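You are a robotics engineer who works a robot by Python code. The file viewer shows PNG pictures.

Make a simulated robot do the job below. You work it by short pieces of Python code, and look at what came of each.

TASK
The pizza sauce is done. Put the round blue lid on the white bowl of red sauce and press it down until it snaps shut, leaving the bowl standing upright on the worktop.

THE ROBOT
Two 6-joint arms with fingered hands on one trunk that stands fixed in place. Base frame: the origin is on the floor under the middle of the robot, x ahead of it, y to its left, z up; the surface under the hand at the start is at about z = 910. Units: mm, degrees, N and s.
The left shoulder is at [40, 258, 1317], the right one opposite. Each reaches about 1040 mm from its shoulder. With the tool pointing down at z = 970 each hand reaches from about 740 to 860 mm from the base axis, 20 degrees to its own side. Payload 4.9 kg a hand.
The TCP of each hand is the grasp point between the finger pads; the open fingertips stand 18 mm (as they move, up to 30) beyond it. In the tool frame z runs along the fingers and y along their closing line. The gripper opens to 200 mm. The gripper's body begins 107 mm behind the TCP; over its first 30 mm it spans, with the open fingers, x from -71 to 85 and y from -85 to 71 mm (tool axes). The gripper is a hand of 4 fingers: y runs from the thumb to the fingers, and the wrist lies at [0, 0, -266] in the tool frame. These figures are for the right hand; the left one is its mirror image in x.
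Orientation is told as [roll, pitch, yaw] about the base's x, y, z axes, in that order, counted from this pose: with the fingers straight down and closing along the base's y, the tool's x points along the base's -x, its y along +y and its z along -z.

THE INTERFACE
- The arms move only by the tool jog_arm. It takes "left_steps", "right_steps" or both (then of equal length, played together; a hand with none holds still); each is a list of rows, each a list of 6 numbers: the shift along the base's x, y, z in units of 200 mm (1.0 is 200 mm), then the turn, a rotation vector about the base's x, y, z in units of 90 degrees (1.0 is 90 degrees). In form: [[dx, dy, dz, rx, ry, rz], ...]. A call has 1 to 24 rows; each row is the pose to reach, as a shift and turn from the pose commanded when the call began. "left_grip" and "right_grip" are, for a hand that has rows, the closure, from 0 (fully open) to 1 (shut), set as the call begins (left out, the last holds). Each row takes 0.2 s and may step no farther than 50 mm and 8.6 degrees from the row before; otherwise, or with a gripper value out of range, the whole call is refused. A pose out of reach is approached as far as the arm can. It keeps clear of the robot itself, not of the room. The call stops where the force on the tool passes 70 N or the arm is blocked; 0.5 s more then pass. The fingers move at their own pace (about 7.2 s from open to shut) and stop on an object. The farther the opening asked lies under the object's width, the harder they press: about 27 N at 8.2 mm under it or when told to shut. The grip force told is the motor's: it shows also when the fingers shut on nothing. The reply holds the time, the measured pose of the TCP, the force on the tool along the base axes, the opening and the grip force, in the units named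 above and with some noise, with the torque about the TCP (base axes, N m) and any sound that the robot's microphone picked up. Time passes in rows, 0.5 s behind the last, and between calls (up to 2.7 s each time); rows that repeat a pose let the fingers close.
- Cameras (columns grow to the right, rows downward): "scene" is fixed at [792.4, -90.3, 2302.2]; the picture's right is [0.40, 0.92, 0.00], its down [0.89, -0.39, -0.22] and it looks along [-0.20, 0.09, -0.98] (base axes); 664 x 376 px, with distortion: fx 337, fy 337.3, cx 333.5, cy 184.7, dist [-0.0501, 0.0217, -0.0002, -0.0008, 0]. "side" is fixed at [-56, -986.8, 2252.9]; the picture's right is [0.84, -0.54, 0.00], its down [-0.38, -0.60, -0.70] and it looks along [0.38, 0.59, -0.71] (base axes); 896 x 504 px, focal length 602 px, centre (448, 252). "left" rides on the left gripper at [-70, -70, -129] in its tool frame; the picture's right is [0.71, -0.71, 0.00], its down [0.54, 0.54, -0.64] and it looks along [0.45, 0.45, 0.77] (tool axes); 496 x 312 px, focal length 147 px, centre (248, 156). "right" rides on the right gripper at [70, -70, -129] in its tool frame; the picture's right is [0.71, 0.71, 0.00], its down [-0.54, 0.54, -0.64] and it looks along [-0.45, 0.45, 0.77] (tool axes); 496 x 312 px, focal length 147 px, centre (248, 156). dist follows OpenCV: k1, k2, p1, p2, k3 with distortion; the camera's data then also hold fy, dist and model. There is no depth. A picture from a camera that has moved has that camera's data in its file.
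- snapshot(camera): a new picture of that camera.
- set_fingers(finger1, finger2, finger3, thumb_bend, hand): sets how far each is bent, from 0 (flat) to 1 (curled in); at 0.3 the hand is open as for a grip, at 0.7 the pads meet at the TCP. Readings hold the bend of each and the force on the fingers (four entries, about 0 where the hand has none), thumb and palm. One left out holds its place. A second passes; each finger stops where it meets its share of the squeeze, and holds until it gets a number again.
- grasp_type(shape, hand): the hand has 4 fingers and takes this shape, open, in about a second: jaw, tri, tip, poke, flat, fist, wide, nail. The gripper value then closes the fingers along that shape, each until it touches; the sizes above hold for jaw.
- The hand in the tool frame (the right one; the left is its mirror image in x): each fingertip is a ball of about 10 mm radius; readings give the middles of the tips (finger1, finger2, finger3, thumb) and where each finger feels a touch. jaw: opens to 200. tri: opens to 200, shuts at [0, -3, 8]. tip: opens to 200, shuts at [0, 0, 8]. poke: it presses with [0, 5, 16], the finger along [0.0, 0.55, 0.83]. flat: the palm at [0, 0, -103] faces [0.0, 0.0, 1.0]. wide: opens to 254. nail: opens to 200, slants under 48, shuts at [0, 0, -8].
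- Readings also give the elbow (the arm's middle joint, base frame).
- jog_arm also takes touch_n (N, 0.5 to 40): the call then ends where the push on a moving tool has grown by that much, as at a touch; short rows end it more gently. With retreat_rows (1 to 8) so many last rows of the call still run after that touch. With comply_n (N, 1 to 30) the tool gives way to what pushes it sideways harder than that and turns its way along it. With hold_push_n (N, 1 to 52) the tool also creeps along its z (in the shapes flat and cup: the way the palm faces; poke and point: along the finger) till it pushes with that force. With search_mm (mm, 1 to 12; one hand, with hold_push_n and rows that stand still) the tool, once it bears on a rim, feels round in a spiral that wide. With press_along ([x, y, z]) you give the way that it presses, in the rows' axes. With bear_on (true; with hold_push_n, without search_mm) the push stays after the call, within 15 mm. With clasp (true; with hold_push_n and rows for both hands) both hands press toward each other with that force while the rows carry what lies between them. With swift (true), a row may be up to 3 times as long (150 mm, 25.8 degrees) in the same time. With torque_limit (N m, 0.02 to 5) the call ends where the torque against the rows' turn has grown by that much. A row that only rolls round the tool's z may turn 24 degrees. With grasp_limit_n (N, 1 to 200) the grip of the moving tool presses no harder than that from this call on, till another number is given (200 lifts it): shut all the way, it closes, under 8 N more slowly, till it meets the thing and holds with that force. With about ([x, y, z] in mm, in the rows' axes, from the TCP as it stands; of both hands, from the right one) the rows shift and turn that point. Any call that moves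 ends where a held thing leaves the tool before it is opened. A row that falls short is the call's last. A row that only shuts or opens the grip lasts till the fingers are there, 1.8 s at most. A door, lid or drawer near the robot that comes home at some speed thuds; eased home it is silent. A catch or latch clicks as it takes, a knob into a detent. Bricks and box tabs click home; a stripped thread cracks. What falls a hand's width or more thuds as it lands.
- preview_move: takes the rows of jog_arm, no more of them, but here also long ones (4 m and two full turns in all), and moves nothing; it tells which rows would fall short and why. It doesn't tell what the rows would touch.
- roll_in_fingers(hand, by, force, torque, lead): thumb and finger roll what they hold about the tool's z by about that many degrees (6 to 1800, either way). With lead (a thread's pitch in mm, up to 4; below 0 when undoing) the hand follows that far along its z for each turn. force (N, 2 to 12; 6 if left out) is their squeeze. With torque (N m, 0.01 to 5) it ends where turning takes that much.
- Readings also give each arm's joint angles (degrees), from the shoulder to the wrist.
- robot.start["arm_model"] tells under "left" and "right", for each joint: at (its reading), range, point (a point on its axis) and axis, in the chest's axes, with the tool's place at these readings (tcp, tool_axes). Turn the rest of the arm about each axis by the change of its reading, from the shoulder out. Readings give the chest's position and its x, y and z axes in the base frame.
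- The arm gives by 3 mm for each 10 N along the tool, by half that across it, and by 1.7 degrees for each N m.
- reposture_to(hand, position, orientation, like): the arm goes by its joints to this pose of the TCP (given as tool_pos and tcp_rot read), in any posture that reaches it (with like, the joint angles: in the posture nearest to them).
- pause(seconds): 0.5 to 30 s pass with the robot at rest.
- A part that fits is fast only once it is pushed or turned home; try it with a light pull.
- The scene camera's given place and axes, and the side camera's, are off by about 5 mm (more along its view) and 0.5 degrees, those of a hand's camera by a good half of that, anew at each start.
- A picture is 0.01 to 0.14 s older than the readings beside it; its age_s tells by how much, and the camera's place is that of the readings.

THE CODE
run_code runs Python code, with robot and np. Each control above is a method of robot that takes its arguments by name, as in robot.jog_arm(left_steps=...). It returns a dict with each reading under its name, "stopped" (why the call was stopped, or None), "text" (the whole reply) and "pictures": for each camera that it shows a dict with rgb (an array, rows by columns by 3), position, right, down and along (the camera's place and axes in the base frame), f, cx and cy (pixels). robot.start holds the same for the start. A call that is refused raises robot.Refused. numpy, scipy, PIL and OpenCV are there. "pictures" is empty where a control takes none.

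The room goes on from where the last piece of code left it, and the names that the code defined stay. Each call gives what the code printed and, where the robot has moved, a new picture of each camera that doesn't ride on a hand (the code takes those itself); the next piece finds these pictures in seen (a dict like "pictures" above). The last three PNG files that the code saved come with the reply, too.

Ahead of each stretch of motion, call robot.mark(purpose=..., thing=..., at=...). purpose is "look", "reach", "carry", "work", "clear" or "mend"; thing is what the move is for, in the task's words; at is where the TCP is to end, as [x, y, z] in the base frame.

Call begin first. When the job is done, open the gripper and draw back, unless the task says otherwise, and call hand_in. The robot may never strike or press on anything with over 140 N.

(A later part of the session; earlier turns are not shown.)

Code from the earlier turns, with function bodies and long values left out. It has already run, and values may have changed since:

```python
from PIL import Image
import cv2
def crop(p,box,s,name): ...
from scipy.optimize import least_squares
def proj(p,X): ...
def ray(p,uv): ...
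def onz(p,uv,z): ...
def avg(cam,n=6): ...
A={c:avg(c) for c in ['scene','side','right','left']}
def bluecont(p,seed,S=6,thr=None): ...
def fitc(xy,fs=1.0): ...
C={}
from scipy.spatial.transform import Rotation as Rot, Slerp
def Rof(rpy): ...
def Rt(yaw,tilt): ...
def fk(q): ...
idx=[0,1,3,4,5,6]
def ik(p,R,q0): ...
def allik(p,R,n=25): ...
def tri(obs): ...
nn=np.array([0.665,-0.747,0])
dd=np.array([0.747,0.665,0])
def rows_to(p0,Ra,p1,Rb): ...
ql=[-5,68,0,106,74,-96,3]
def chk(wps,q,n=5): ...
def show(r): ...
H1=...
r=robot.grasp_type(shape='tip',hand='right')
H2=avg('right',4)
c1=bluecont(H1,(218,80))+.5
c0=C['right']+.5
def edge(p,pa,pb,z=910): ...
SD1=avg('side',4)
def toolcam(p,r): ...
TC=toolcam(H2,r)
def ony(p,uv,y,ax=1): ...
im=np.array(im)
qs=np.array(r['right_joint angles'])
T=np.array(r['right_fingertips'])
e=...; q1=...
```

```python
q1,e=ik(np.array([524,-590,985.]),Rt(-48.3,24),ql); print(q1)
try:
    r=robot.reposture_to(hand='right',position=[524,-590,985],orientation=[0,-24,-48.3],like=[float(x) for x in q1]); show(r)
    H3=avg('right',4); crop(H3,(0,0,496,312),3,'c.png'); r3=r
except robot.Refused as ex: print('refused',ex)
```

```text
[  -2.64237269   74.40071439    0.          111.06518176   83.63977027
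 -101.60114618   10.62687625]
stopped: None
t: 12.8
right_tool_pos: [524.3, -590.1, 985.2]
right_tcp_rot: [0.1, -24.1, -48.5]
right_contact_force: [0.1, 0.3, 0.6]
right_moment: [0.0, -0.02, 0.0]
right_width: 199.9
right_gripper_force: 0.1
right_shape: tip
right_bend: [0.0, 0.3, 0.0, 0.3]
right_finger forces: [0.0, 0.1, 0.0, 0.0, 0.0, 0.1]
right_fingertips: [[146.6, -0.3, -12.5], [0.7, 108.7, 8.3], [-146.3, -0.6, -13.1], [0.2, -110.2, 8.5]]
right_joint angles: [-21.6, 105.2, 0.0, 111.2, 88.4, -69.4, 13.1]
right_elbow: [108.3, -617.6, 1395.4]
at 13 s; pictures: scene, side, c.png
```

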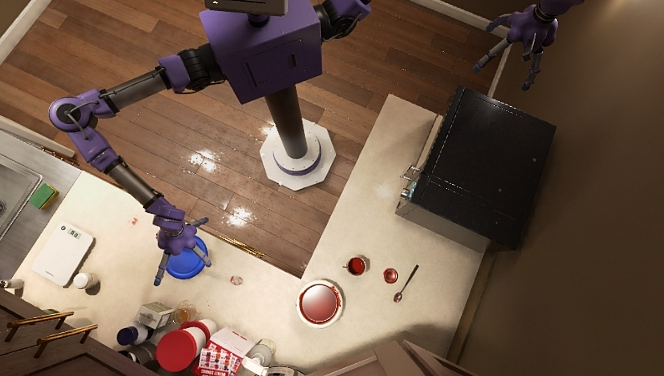

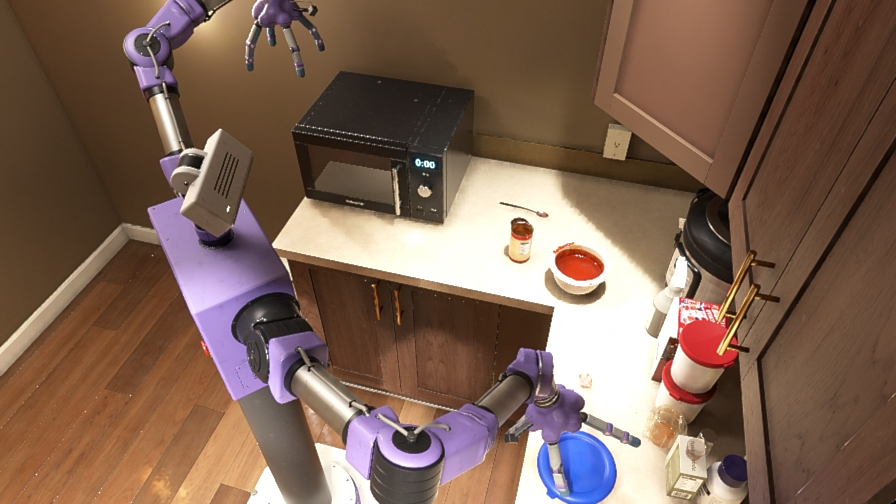

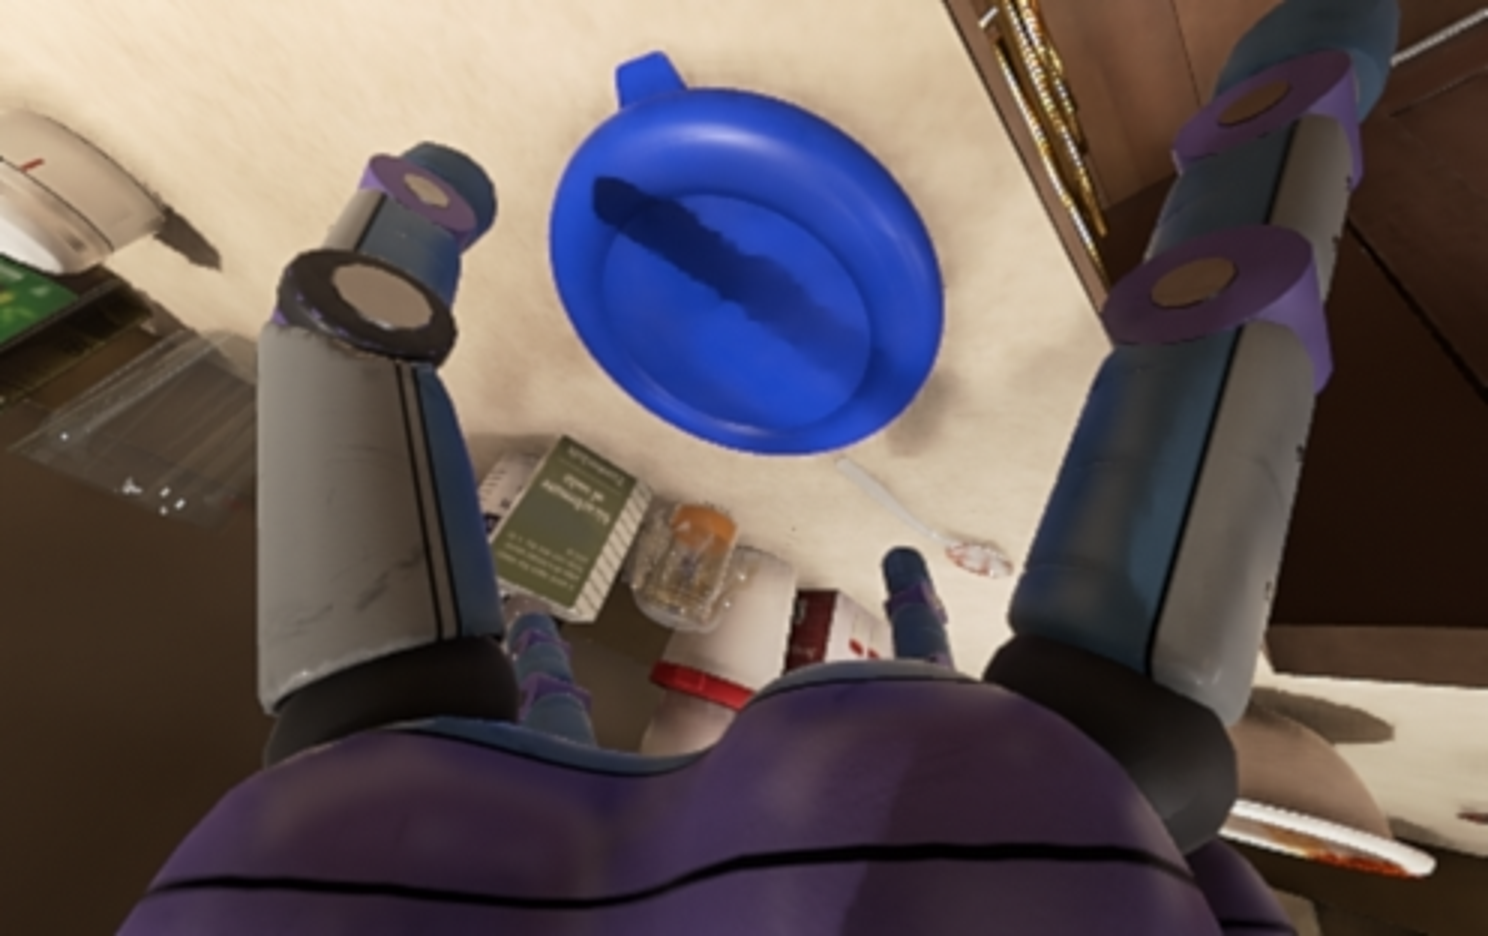

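```python
cp=np.array([524,-590,985.]); cR=Rt(-48.3,24)
def pv(wps):
    t=robot.preview_move(right_steps=[rows_to(cp,cR,p,Rt(y,t)) for p,y,t in wps]); print(t['text'].split('\n')[0]); return t
t=pv([([526,-612,930],-48.3,24)]); print(t.keys())
pv([([526,-612,930],-48.3,24),([523,-609,960],-48.3,24),([600,-500,1020],-36,24),([780,-300,1050],-10,24),([902,-180,1050],5,24)])
for z in (990,1000,1010,1030):
    pv([([526,-612,930],-48.3,24),([524,-612,z],-48.3,24),([600,-500,1020],-36,24),([780,-300,1050],-10,24),([902,-180,1050],5,24)])
for w in [([560,-550,1000],-42,24),([600,-500,1020],-36,24),([660,-433,1030],-27,24),([780,-300,1050],-10,24)]:
    pv([w]); print([q[idx].round() for q in allik(w[0],Rt(w[1],w[2]),30)[0]])
```

```text
every row is in reach
dict_keys(['stopped', 'text', 'every row is in reach', 'right fingertips at the last pose, as now bent (base frame)', 'pictures'])
right hand would fall short: row 4, 5 (row 4: joint 2 at its end (1 is at the shoulder); short by 243.0 mm and 24.0 degrees; another posture of the arm reaches the last pose)
right hand would fall short: row 4, 5 (row 4: joint 2 at its end (1 is at the shoulder); short by 242.0 mm and 23.0 degrees; another posture of the arm reaches the last pose)
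every row is in reach
right hand would fall short: row 2 (row 2: the arm can't take that pose from this posture; short by 8.0 mm and 0.0 degrees; another posture of the arm reaches the last pose)
right hand would fall short: row 2 (row 2: the arm can't take that pose from this posture; short by 11.0 mm and 0.0 degrees; another posture of the arm reaches the last pose)
every row is in reach
[array([  11.,   55.,  110.,   81., -122.,    6.]), array([ -30.,  125.,  110., -112.,   51.,  162.]), array([-30., 125., 110.,  95., -51.,   9.])]
every row is in reach
[array([  21.,   39.,  108.,   78., -137.,    3.]), array([-34., 141., 108., 104., -39.,   1.]), array([-34., 141., 108., -96.,  39., 161.]), array([ 21.,  39., 108., 155., 137.,  80.])]
right hand would fall short: row 1 (row 1: joint 2 at its end (1 is at the shoulder); short by 63.0 mm and 6.0 degrees; another posture of the arm reaches the last pose)
[array([ 30.,  23., 101., 137., 141.,  61.]), array([  30.,   23.,  101.,   67., -141.,   -9.])]
right hand would fall short: row 1 (row 1: joint 2 at its end (1 is at the shoulder); short by 246.0 mm and 24.0 degrees; another posture of the arm reaches the last pose)
[array([  47.,    3.,   80.,   44., -128.,  -36.]), array([ 47.,   3.,  80., 133., 128.,  52.])]
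at 13 s; pictures: scene, side
```

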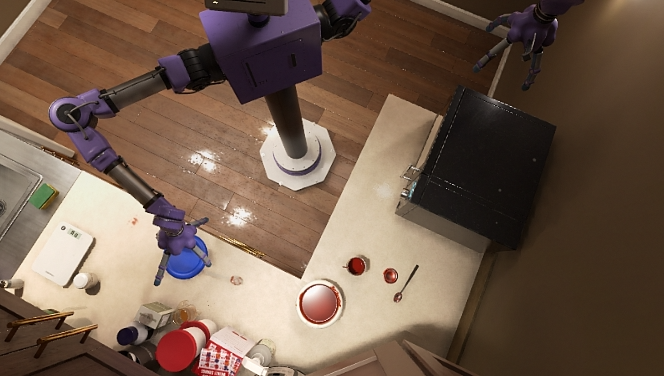

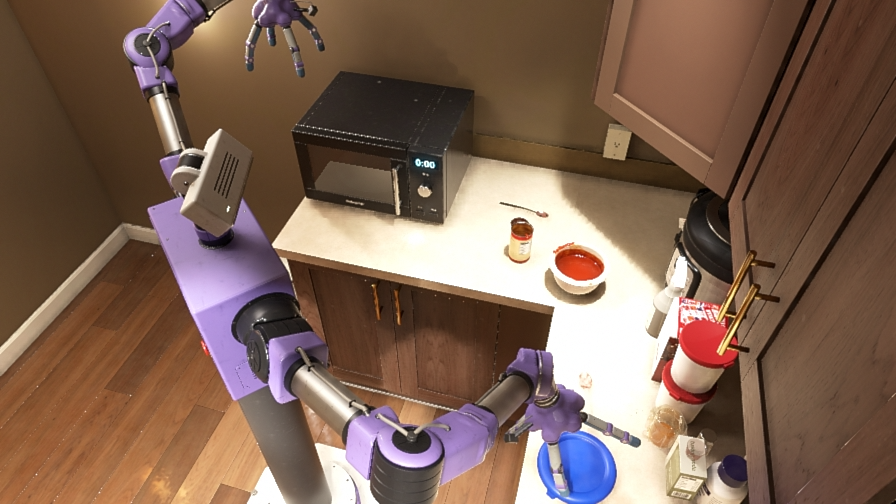

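```python
c3=bluecont(H3,(230,120),thr=35)+.5; c1=bluecont(H1,(218,80),thr=35)+.5; c0=bluecont(A['right'],(205,90),thr=35)+.5
def adj(p,x):
    # x: rot (deg, camera axes), shift (mm, camera axes)
    B=np.c_[p['right'],p['down'],p['along']]; B2=B@Rot.from_rotvec(np.radians(x[:3])).as_matrix()
    q=dict(p); q['right'],q['down'],q['along']=B2.T; q['position']=p['position']+B@x[3:6]; return q
def lidres(p,c,cx,cy,R,z0,h,rho):
    prof=[(R,z0)]+[(R-rho+rho*np.cos(a),z0+h-rho+rho*np.sin(a)) for a in np.linspace(0,np.pi/2,10)]
    d=ray(p,c); o=p['position']
    return np.min([np.linalg.norm((o+d*((z-o[2])/d[:,2:3]))[:,:2]-[cx,cy],axis=1)-rr for rr,z in prof],0)
views=[(A['right'],c0[::8],.5),(H1,c1[::8],.8),(H3,c3[::10],1)]
for cal in (0,1):
    def f(x):
        o=[w*lidres(adj(p,x[6:]*cal),c,*x[:6]) for p,c,w in views]
        return np.r_[np.concatenate(o),x[6:9]/.3,x[9:]/3,(x[3]-910)/3]
    s=least_squares(f,[529,-615,89,910,14,4,0,0,0,0,0,0],loss='cauchy',f_scale=.7); print(s.x.round(2),np.median(abs(s.fun)))
for z in (906,910,914):
    E=edge(H3,(315,2),(364,98),z); print(z,(E@nn).round(1)[::5],(E@dd).round()[::5])
crop(H3,(170,5,330,165),7,'c.png')
```

```text
[ 529.84 -615.97   90.65  913.33   12.78   12.24    0.      0.      0.
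    0.      0.      0.  ] 0.37210756583425564
[ 5.3427e+02 -6.2275e+02  9.0050e+01  9.1022e+02  1.3710e+01  1.2810e+01
  2.6000e-01 -1.3700e+00  4.0000e-02  5.6000e-01 -2.9000e-01  9.5100e+00] 0.14002842483785827
906 [693.3 693.3 693.3 693.2 693.3 693.1 692.8] [-48. -36. -23.  -8.   8.  26.  47.]
910 [692.8 692.8 692.8 692.7 692.8 692.5 692.3] [-48. -37. -24. -10.   6.  24.  44.]
914 [692.3 692.3 692.2 692.2 692.3 692.  691.8] [-49. -38. -25. -11.   4.  22.  41.]
at 13 s; pictures: c.png
```

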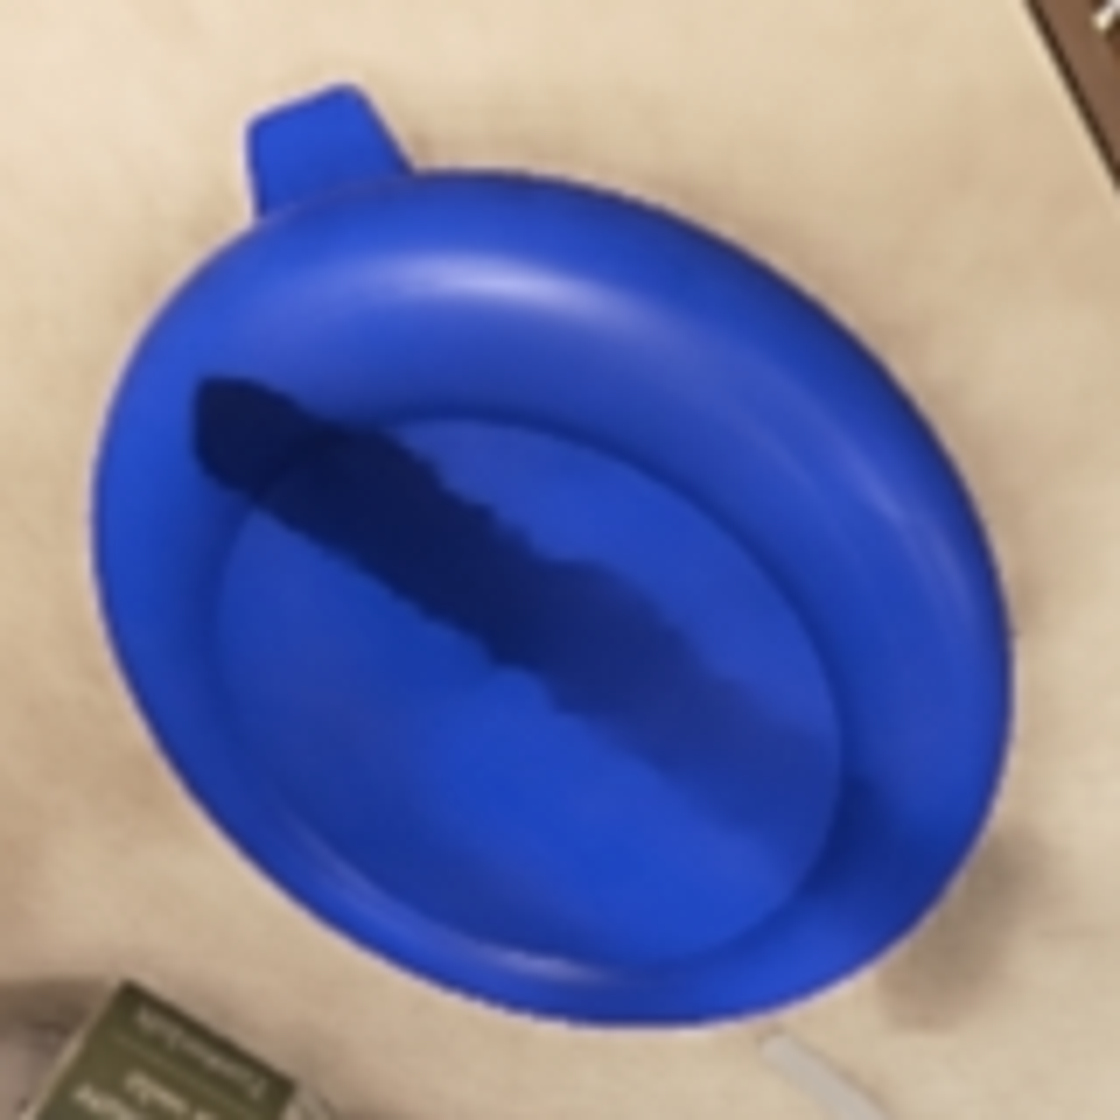

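```python
def go(poses,**kw):
    global cp,cR
    rows=[[float(v) for v in rows_to(cp,cR,p,R)] for p,R in poses]
    r=robot.jog_arm(right_steps=rows,**kw)
    if r['stopped'] is None and 'hold_push_n' not in kw: cp,cR=np.array(poses[-1][0],float),poses[-1][1]
    else: cp=np.array(r['right_tool_pos'])
    show(r); return r
Rg=Rt(-48.3,24)
r=go([(p,Rg) for p in ([523.5,-594,977],[522.5,-602,964],[523.5,-608.5,950],[525.8,-611.6,940])])
s_=robot.snapshot(camera='right'); print(s_.keys())
H4=avg('right',4); r4=r; crop(H4,(0,0,496,312),3,'c.png')
c4=bluecont(H4,(250,150),thr=35)+.5
s=least_squares(lambda x:lidres(H4,c4[::10],x[0],x[1],x[2],912,14,12),[529,-615,90],loss='cauchy',f_scale=.7); print(s.x,np.median(abs(s.fun)))
print({k:toolcam(H4,r)[k].round(3) for k in ('position','right','down','along')})
```

```text
stopped: None
t: 14.1
right_tool_pos: [525.7, -610.9, 940.4]
right_tcp_rot: [0.0, -24.2, -48.5]
right_contact_force: [-0.4, 0.7, 1.5]
right_moment: [0.03, -0.02, -0.01]
right_width: 199.9
right_gripper_force: 0.0
right_shape: tip
right_bend: [0.0, 0.3, 0.0, 0.3]
right_finger forces: [0.0, 0.1, 0.0, 0.0, 0.1, 0.0]
right_fingertips: [[146.6, -0.3, -12.5], [0.7, 108.7, 8.3], [-146.3, -0.6, -13.1], [0.2, -110.2, 8.5]]
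right_joint angles: [-31.4, 110.4, 0.0, 106.8, 84.5, -57.0, 12.2]
right_elbow: [134.1, -609.8, 1411.0]
right joints allow a turn about the tool's z of: [160.0, -180.0]
dict_keys(['stopped', 'text', 'taken', 'pictures'])
[ 530.5122316  -616.39561171   90.48611207] 0.310777379967476
{'position': array([  69.7  ,  -69.805, -128.461]), 'right': array([ 0.706,  0.708, -0.001]), 'down': array([-0.543,  0.541, -0.642]), 'along': array([-0.454,  0.454,  0.766])}
at 14 s; pictures: scene, side, c.png
```

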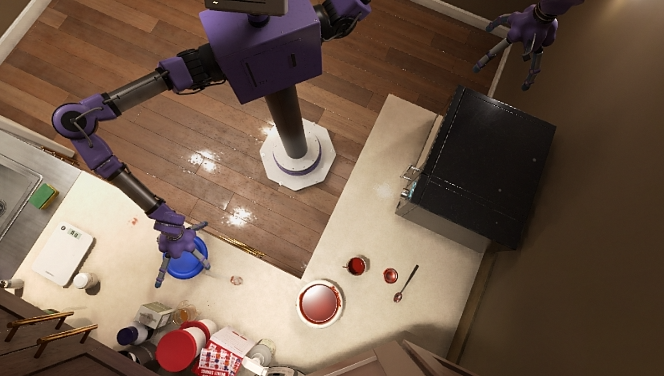

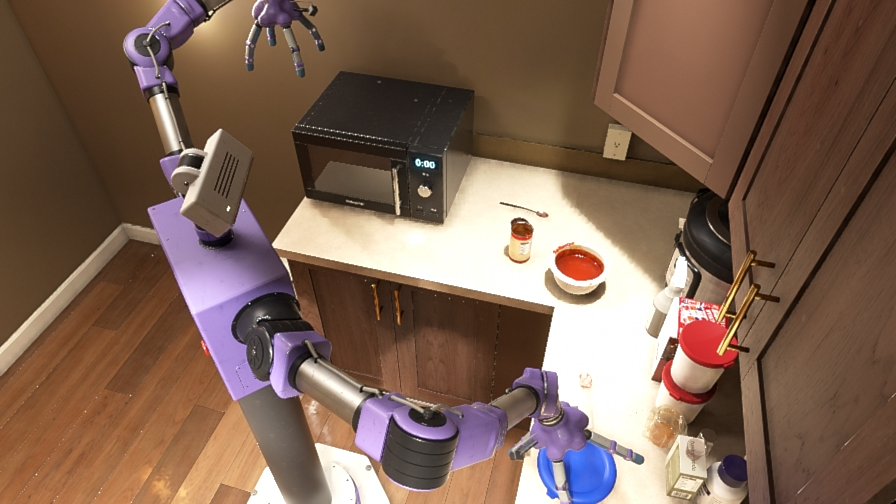

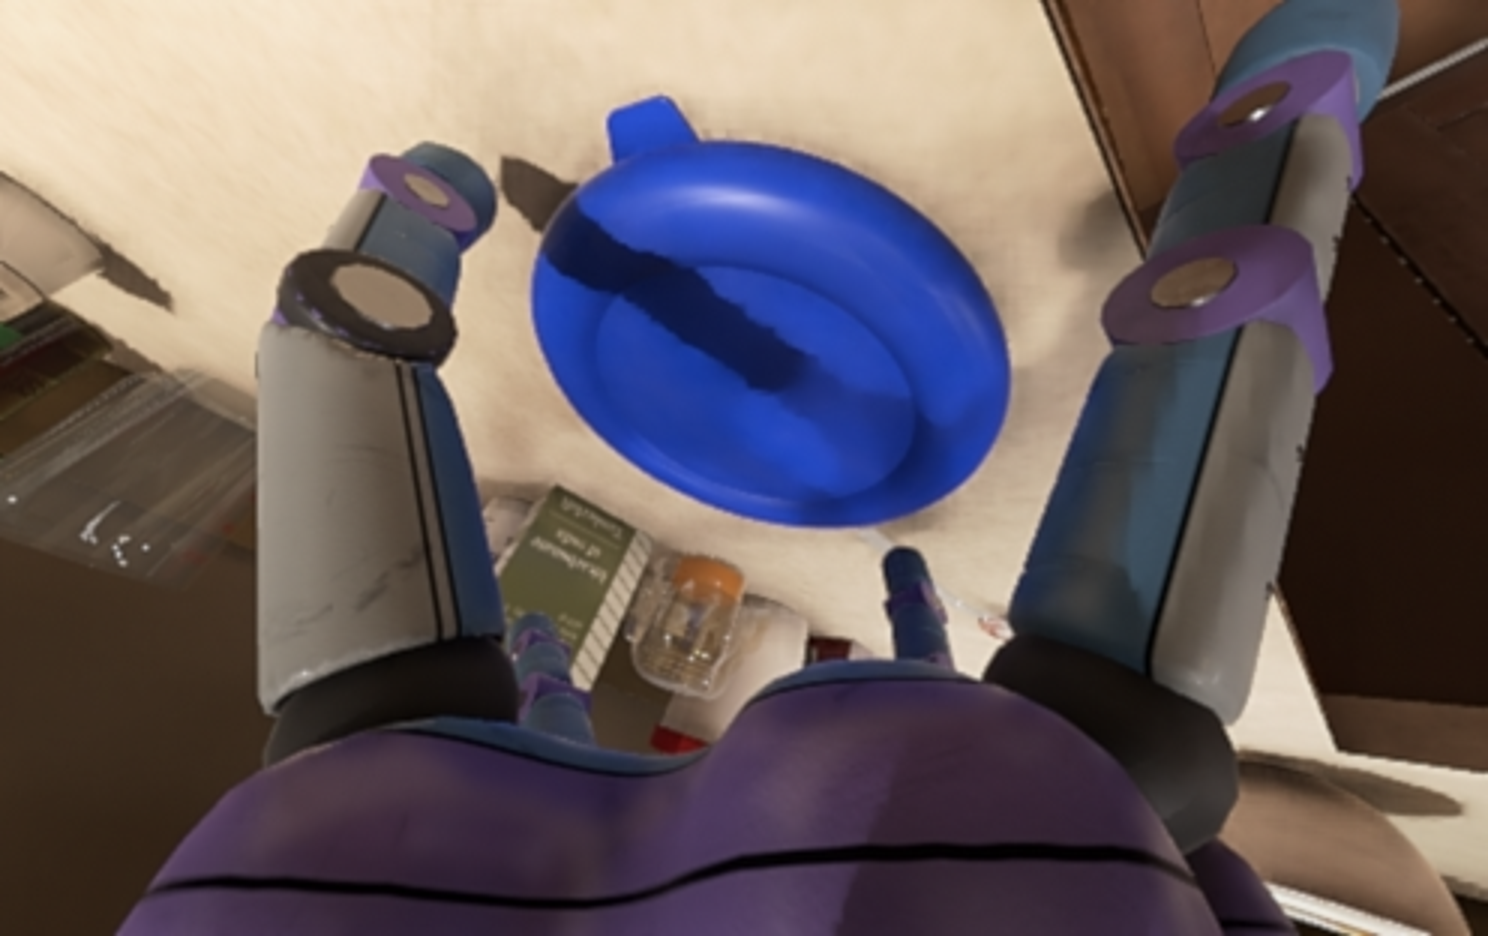

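```python
r=go([(p,Rg) for p in ([527,-613,936],[527.5,-613.6,932],[527.5,-613.6,930],[527.5,-613.6,928.5],[527.5,-613.6,927],[527.5,-613.6,925.5],[527.5,-613.6,924])],touch_n=2.0)
H5=avg('right',4); r5=r; crop(H5,(0,0,496,312),3,'c.png')
c5=bluecont(H5,(250,150),thr=35)+.5
```

```text
stopped: stopped in row 7 (right hand): the force on the tool changed by as much as was asked; the commanded pose now lies on the row's line, as far along as the tool got
t: 16.1
right_tool_pos: [527.9, -613.8, 928.1]
right_tcp_rot: [0.0, -24.0, -48.3]
right_contact_force: [-0.2, 0.5, 0.7]
right_moment: [-0.01, 0.03, -0.04]
right_width: 199.9
right_gripper_force: 0.1
right_shape: tip
right_bend: [0.0, 0.3, 0.0, 0.3]
right_finger forces: [0.1, 0.3, 0.1, 0.0, 0.5, 0.0]
right_fingertips: [[146.6, -0.3, -12.5], [-0.1, 110.0, 7.9], [-146.3, -0.6, -13.1], [0.2, -110.2, 8.5]]
right_touch: [-, [4.7, 116.3, 15.4], -, [6.4, -117.2, 15.3]]
right_joint angles: [-34.9, 113.0, 0.0, 105.5, 83.6, -52.7, 12.8]
right_elbow: [152.2, -600.9, 1417.8]
right joints allow a turn about the tool's z of: [160.0, -180.0]
stopped in row 7 (right hand): the force on the tool changed by as much as was asked; the commanded pose now lies on the row's line, as far along as the tool got
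at 16 s; pictures: scene, side, c.png
```

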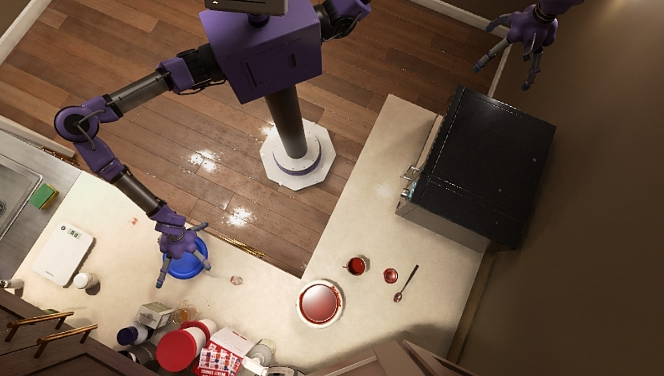

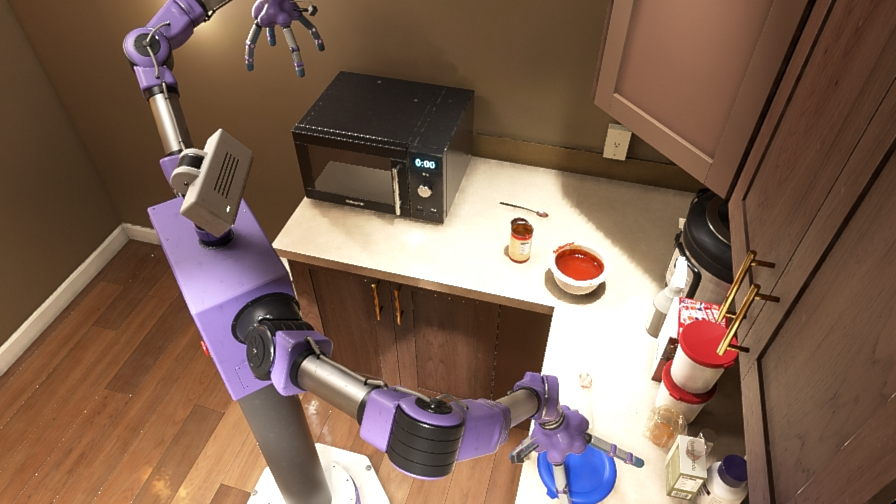

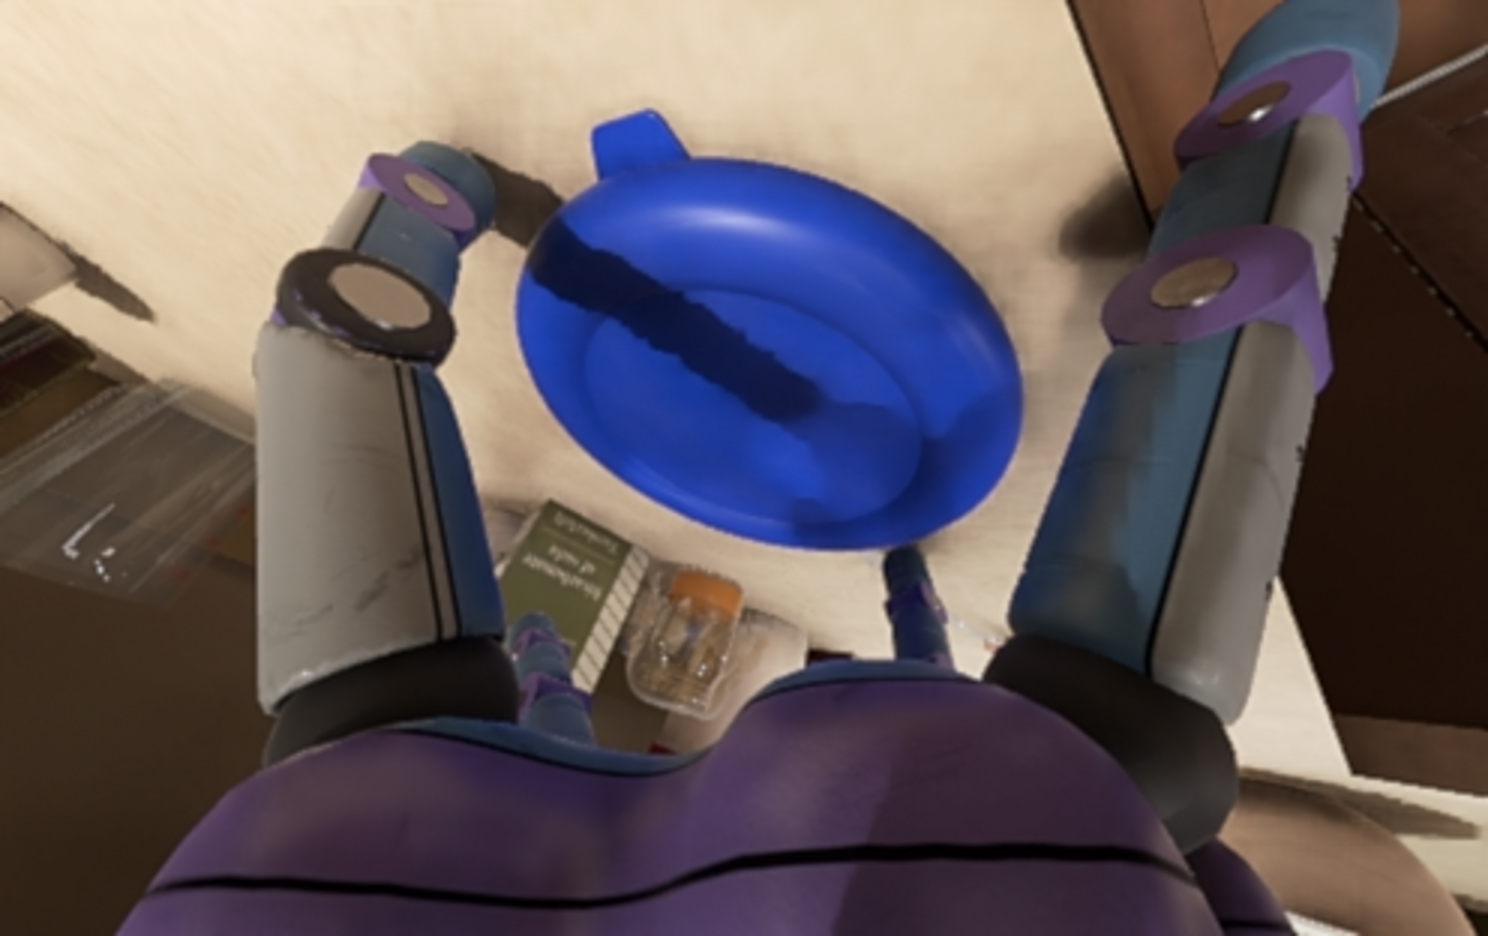

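```python
r=go([(cp,Rg)],right_grip=0.18,grasp_limit_n=14)
H6=avg('right',4); r6=r; crop(H6,(0,0,496,312),3,'c.png')
```

```text
stopped: None
t: 17.4
right_tool_pos: [527.8, -612.6, 928.2]
right_tcp_rot: [0.0, -24.0, -48.3]
right_contact_force: [-0.1, 1.3, 4.9]
right_mean force: [0.05, 0.46, 3.41]
right_moment: [0.0, 0.07, 0.03]
right_width: 174.4
right_gripper_force: 14.3
right_shape: tip
right_bend: [0.11, 0.36, 0.13, 0.35]
right_finger forces: [3.5, 13.2, 0.0, 0.0, 13.0, 0.0]
right_fingertips: [[137.2, 0.8, -6.5], [-1.1, 94.8, 7.9], [-134.0, 0.1, -4.4], [-0.2, -98.9, 9.6]]
right_touch: [[111.2, 0.0, -28.3], [0.7, 90.6, 12.7], -, [0.8, -91.8, 10.9]]
right_joint angles: [-34.6, 112.9, 0.0, 105.6, 83.8, -53.0, 12.7]
right_elbow: [152.2, -600.9, 1417.8]
right joints allow a turn about the tool's z of: [160.0, -180.0]
at 17 s; pictures: scene, side, c.png
```

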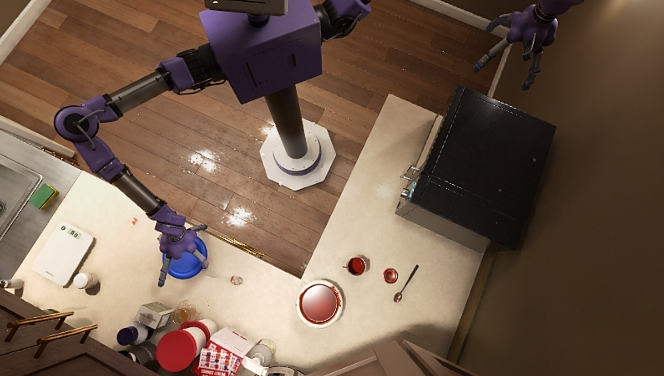

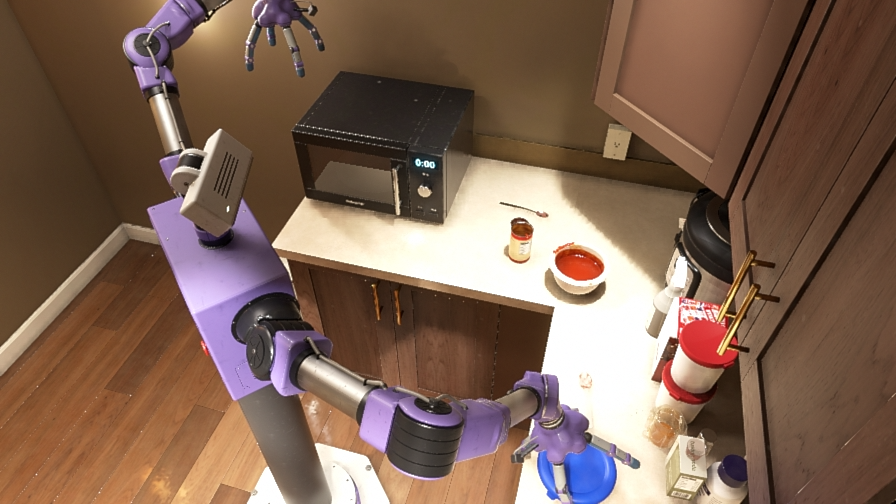

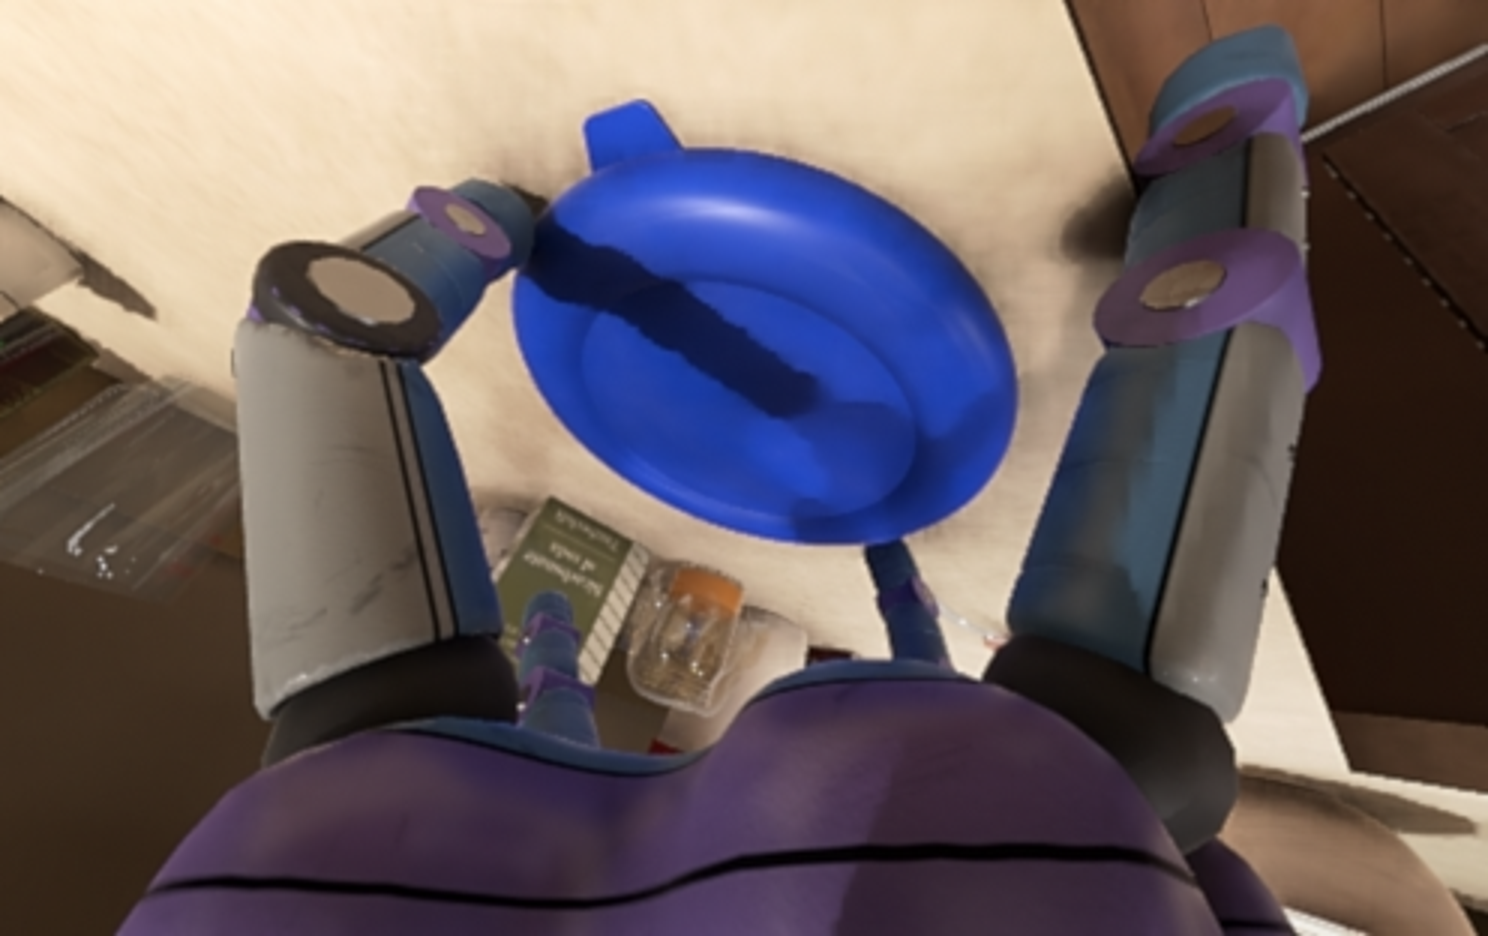

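```python
lift=[[527.2,-613,931.5],[526,-612,939],[525,-612,951],[524.5,-612,965],[524,-612,979],[524,-612,991],[524,-612,998],[524,-612,1002]]
def carry_path(start,end=(840,-235,1052),yawe=-3):
    from scipy.interpolate import PchipInterpolator
    W=np.array([[*start,-48.3],[*(np.array(start)+[22,30,12]),-45],[600,-505,1036,-36],[720,-360,1050,-19],[*end,yawe]])
    L=np.r_[0,np.cumsum(np.linalg.norm(np.diff(W[:,:3],axis=0),axis=1))]
    f=PchipInterpolator(L,W); st=np.array([2,5,9,15,22,30,37,42,45,45,45,45,45,42,35,22]); s=np.cumsum(st)/st.sum()*L[-1]
    return [(w[:3],w[3],24) for w in f(s)]
for top in (998,1000,1002,1004,1008):
    l=lift[:-1]+[[524,-612,top]]
    print(top,end=' '); pv([(p,-48.3,24) for p in l]+carry_path(l[-1]))
```

```text
998 every row is in reach
1000 every row is in reach
1002 every row is in reach
1004 every row is in reach
1008 every row is in reach
at 17 s; pictures: scene, side
```

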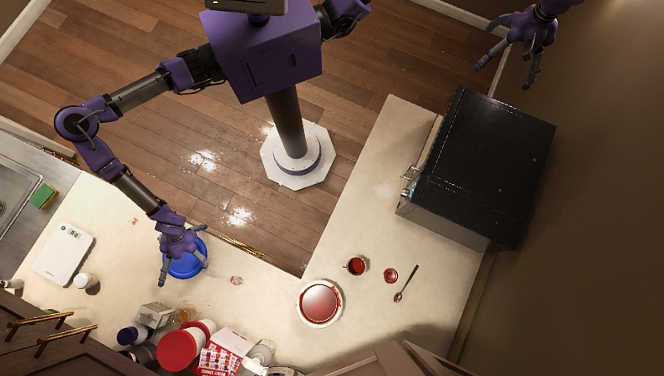

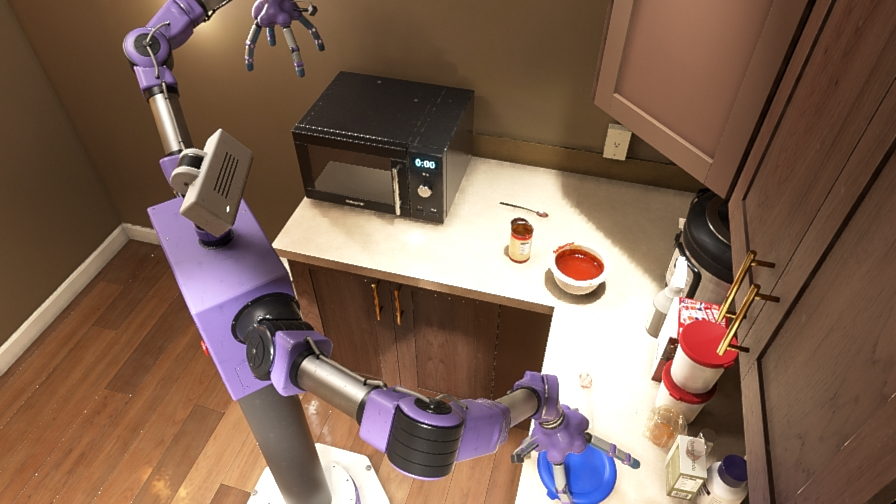

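```python
robot.mark(purpose='carry',thing='round blue lid',at=[904,-180,1010])
r=go([(p,Rg) for p in lift])
H7=avg('right',4); r7=r; crop(H7,(0,0,496,312),3,'c.png')
```

```text
stopped: None
t: 19.4
right_tool_pos: [525.0, -611.8, 999.7]
right_tcp_rot: [0.0, -24.0, -48.3]
right_contact_force: [-0.2, -0.5, -0.4]
right_moment: [-0.01, 0.01, 0.0]
right_width: 179.8
right_gripper_force: 14.0
right_shape: tip
right_bend: [0.27, 0.36, 0.26, 0.33]
right_finger forces: [0.0, 10.9, 0.1, 0.0, 11.6, 0.0]
right_fingertips: [[115.6, 0.1, 5.4], [-1.1, 94.8, 7.9], [-115.1, 0.7, 7.0], [-0.2, -98.4, 9.0]]
right_touch: [-, [-0.2, 88.6, 10.8], -, [-0.4, -92.2, 10.5]]
right_joint angles: [-11.3, 91.8, 0.0, 109.3, 88.5, -84.1, 8.7]
right_elbow: [72.4, -631.0, 1319.8]
right joints allow a turn about the tool's z of: [160.0, -180.0]
at 19 s; pictures: scene, side, c.png
```

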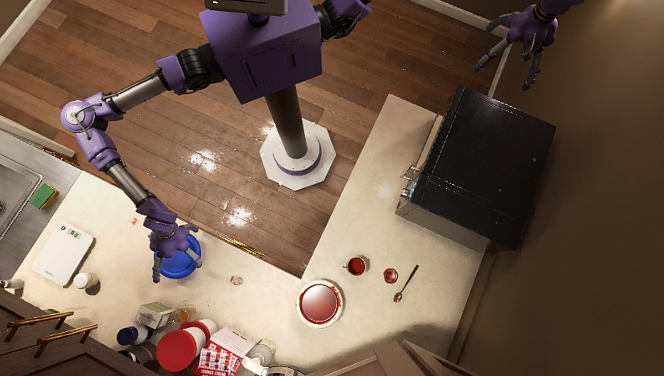

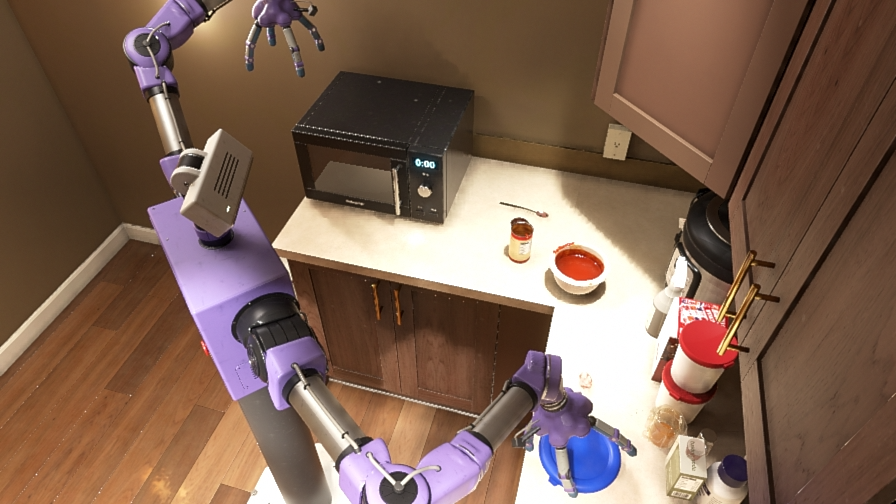

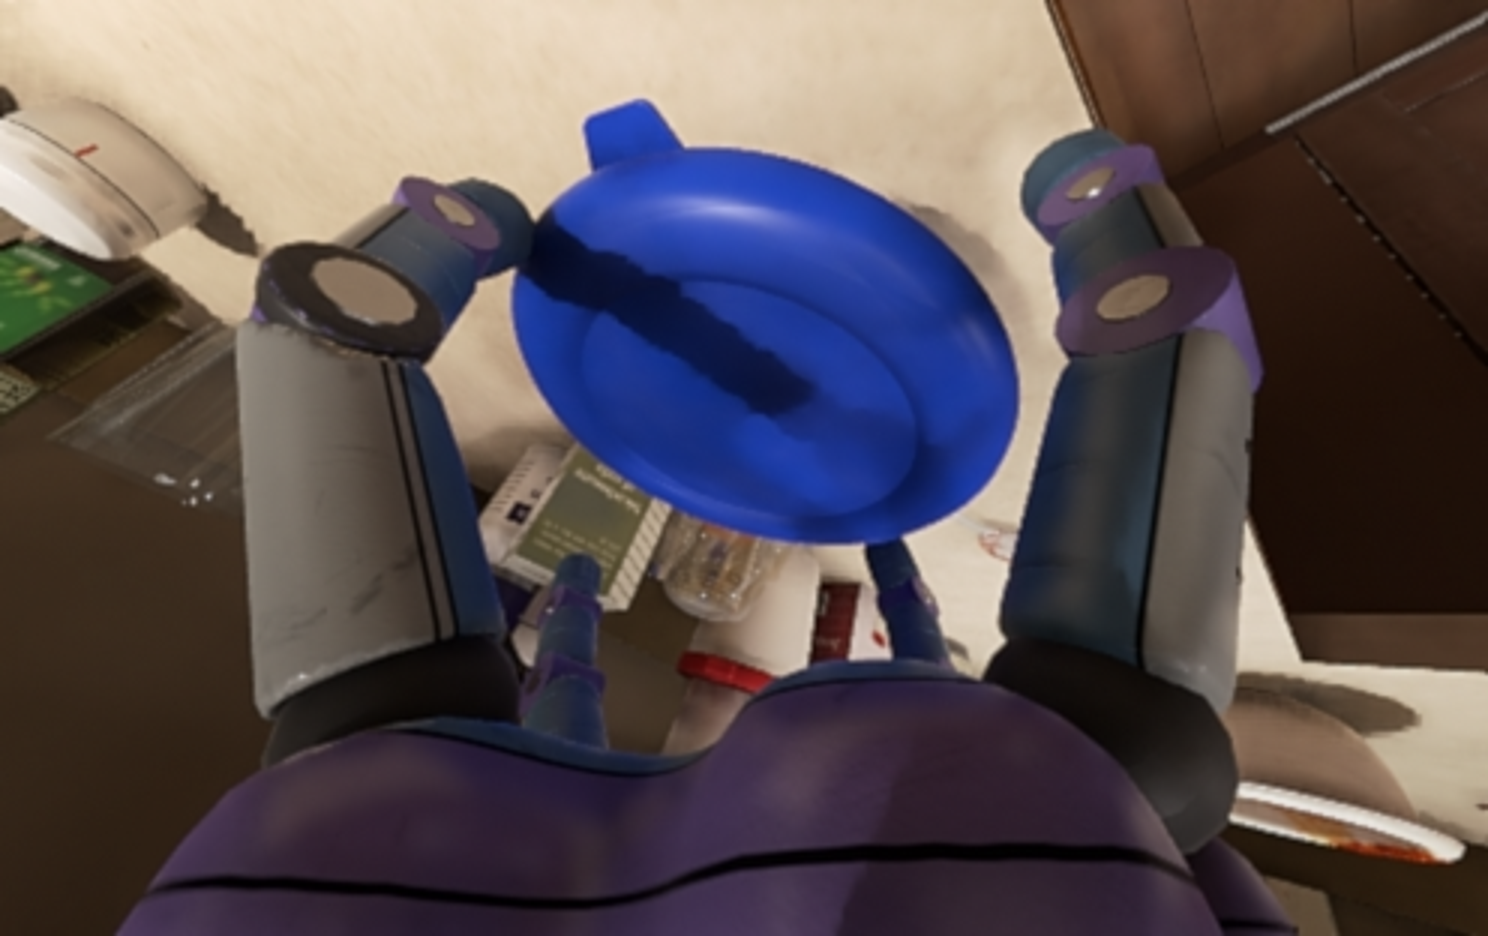

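```python
H8=avg('right',4); crop(H8,(0,0,496,312),3,'c.png')
print(robot.snapshot(camera='right')['text'])
pv(carry_path(lift[-1]))
print(robot.preview_move(right_steps=[[0,0,0,0,0,0]])['text'])
```

```text
taken
every row is in reach
every row is in reach
right fingertips at the last pose, as now bent (base frame): [[455.0, -535.0, 948.0], [597.0, -552.0, 993.0], [595.0, -692.0, 1041.0], [452.0, -680.0, 992.0]]
at 19 s; pictures: scene, side, c.png
```

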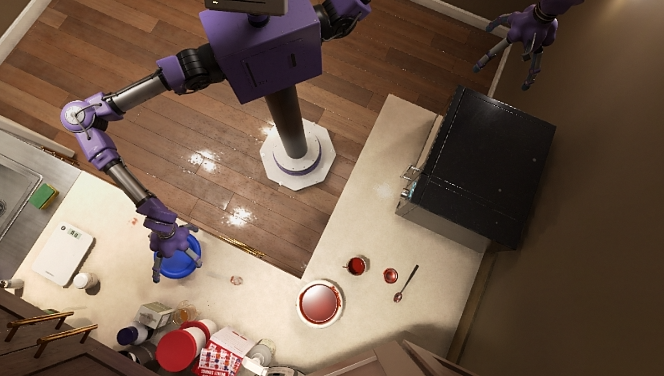

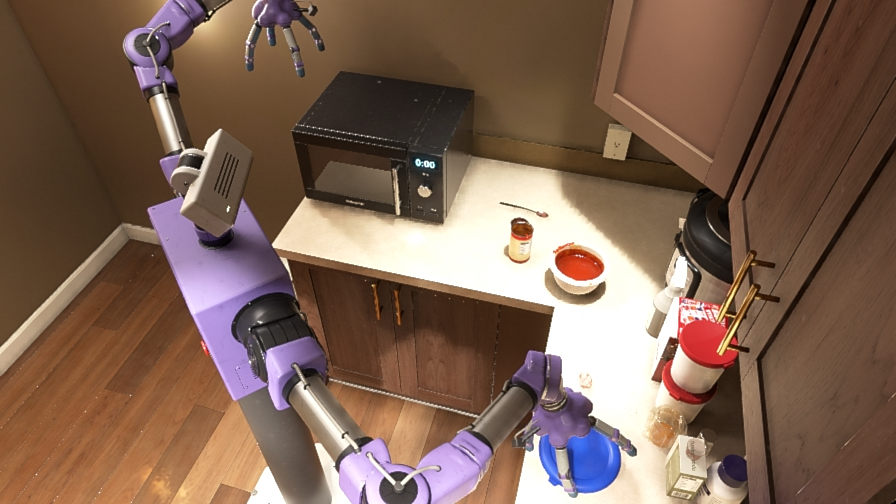

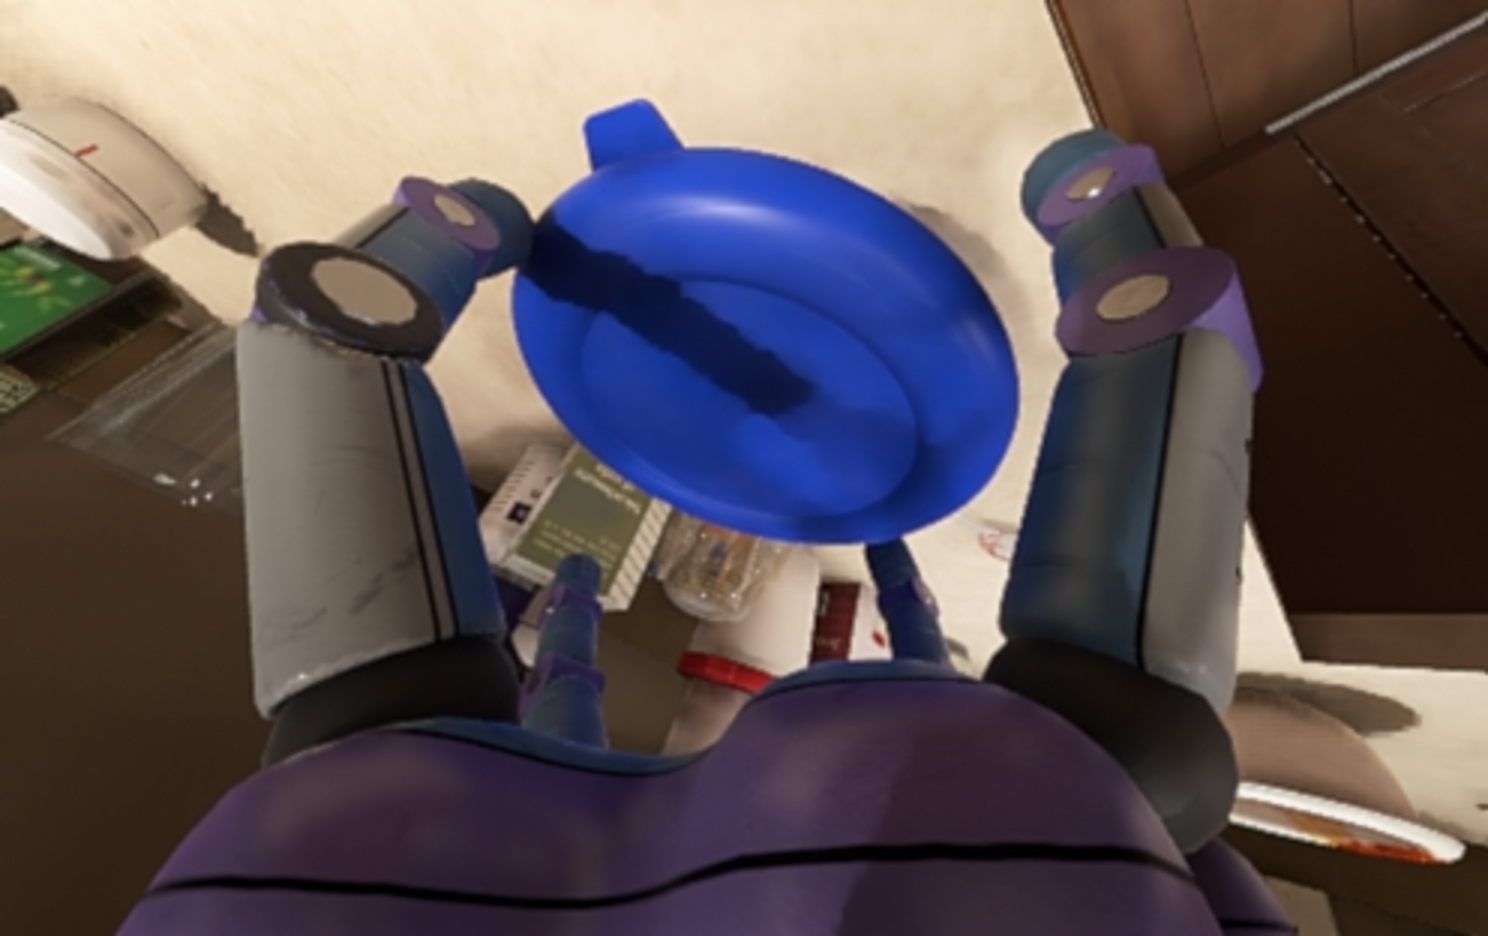

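```python
TC=toolcam(H8,r7); print(TC['position'])
def circ(c,rad,n=60): return np.array([[c[0]+rad*np.cos(a),c[1]+rad*np.sin(a),c[2]] for a in np.linspace(0,2*np.pi,n)])
im=np.array(Image.fromarray(H8['rgb']).resize((1488,936),Image.BICUBIC))
for (p,y),col in zip([([760,-320,1070],-14),([800,-270,1060],-8),([840,-235,1052],-3),([800,-220,1060],0),([904,-180,1035],5)],[(255,0,0),(0,255,0),(255,255,0),(0,255,255),(255,255,255)]):
    X=(circ([907,-180,1000],86)-p)@Rt(y,24); cv2.polylines(im,[(proj(TC,X)*3).astype(np.int32)],True,col,2)
Image.fromarray(im).save('c.png')
crop(H8,(400,225,496,305),10,'b.png')
```

```text
[  70.15931842  -71.19224691 -129.75420617]
at 19 s; pictures: c.png, b.png
```

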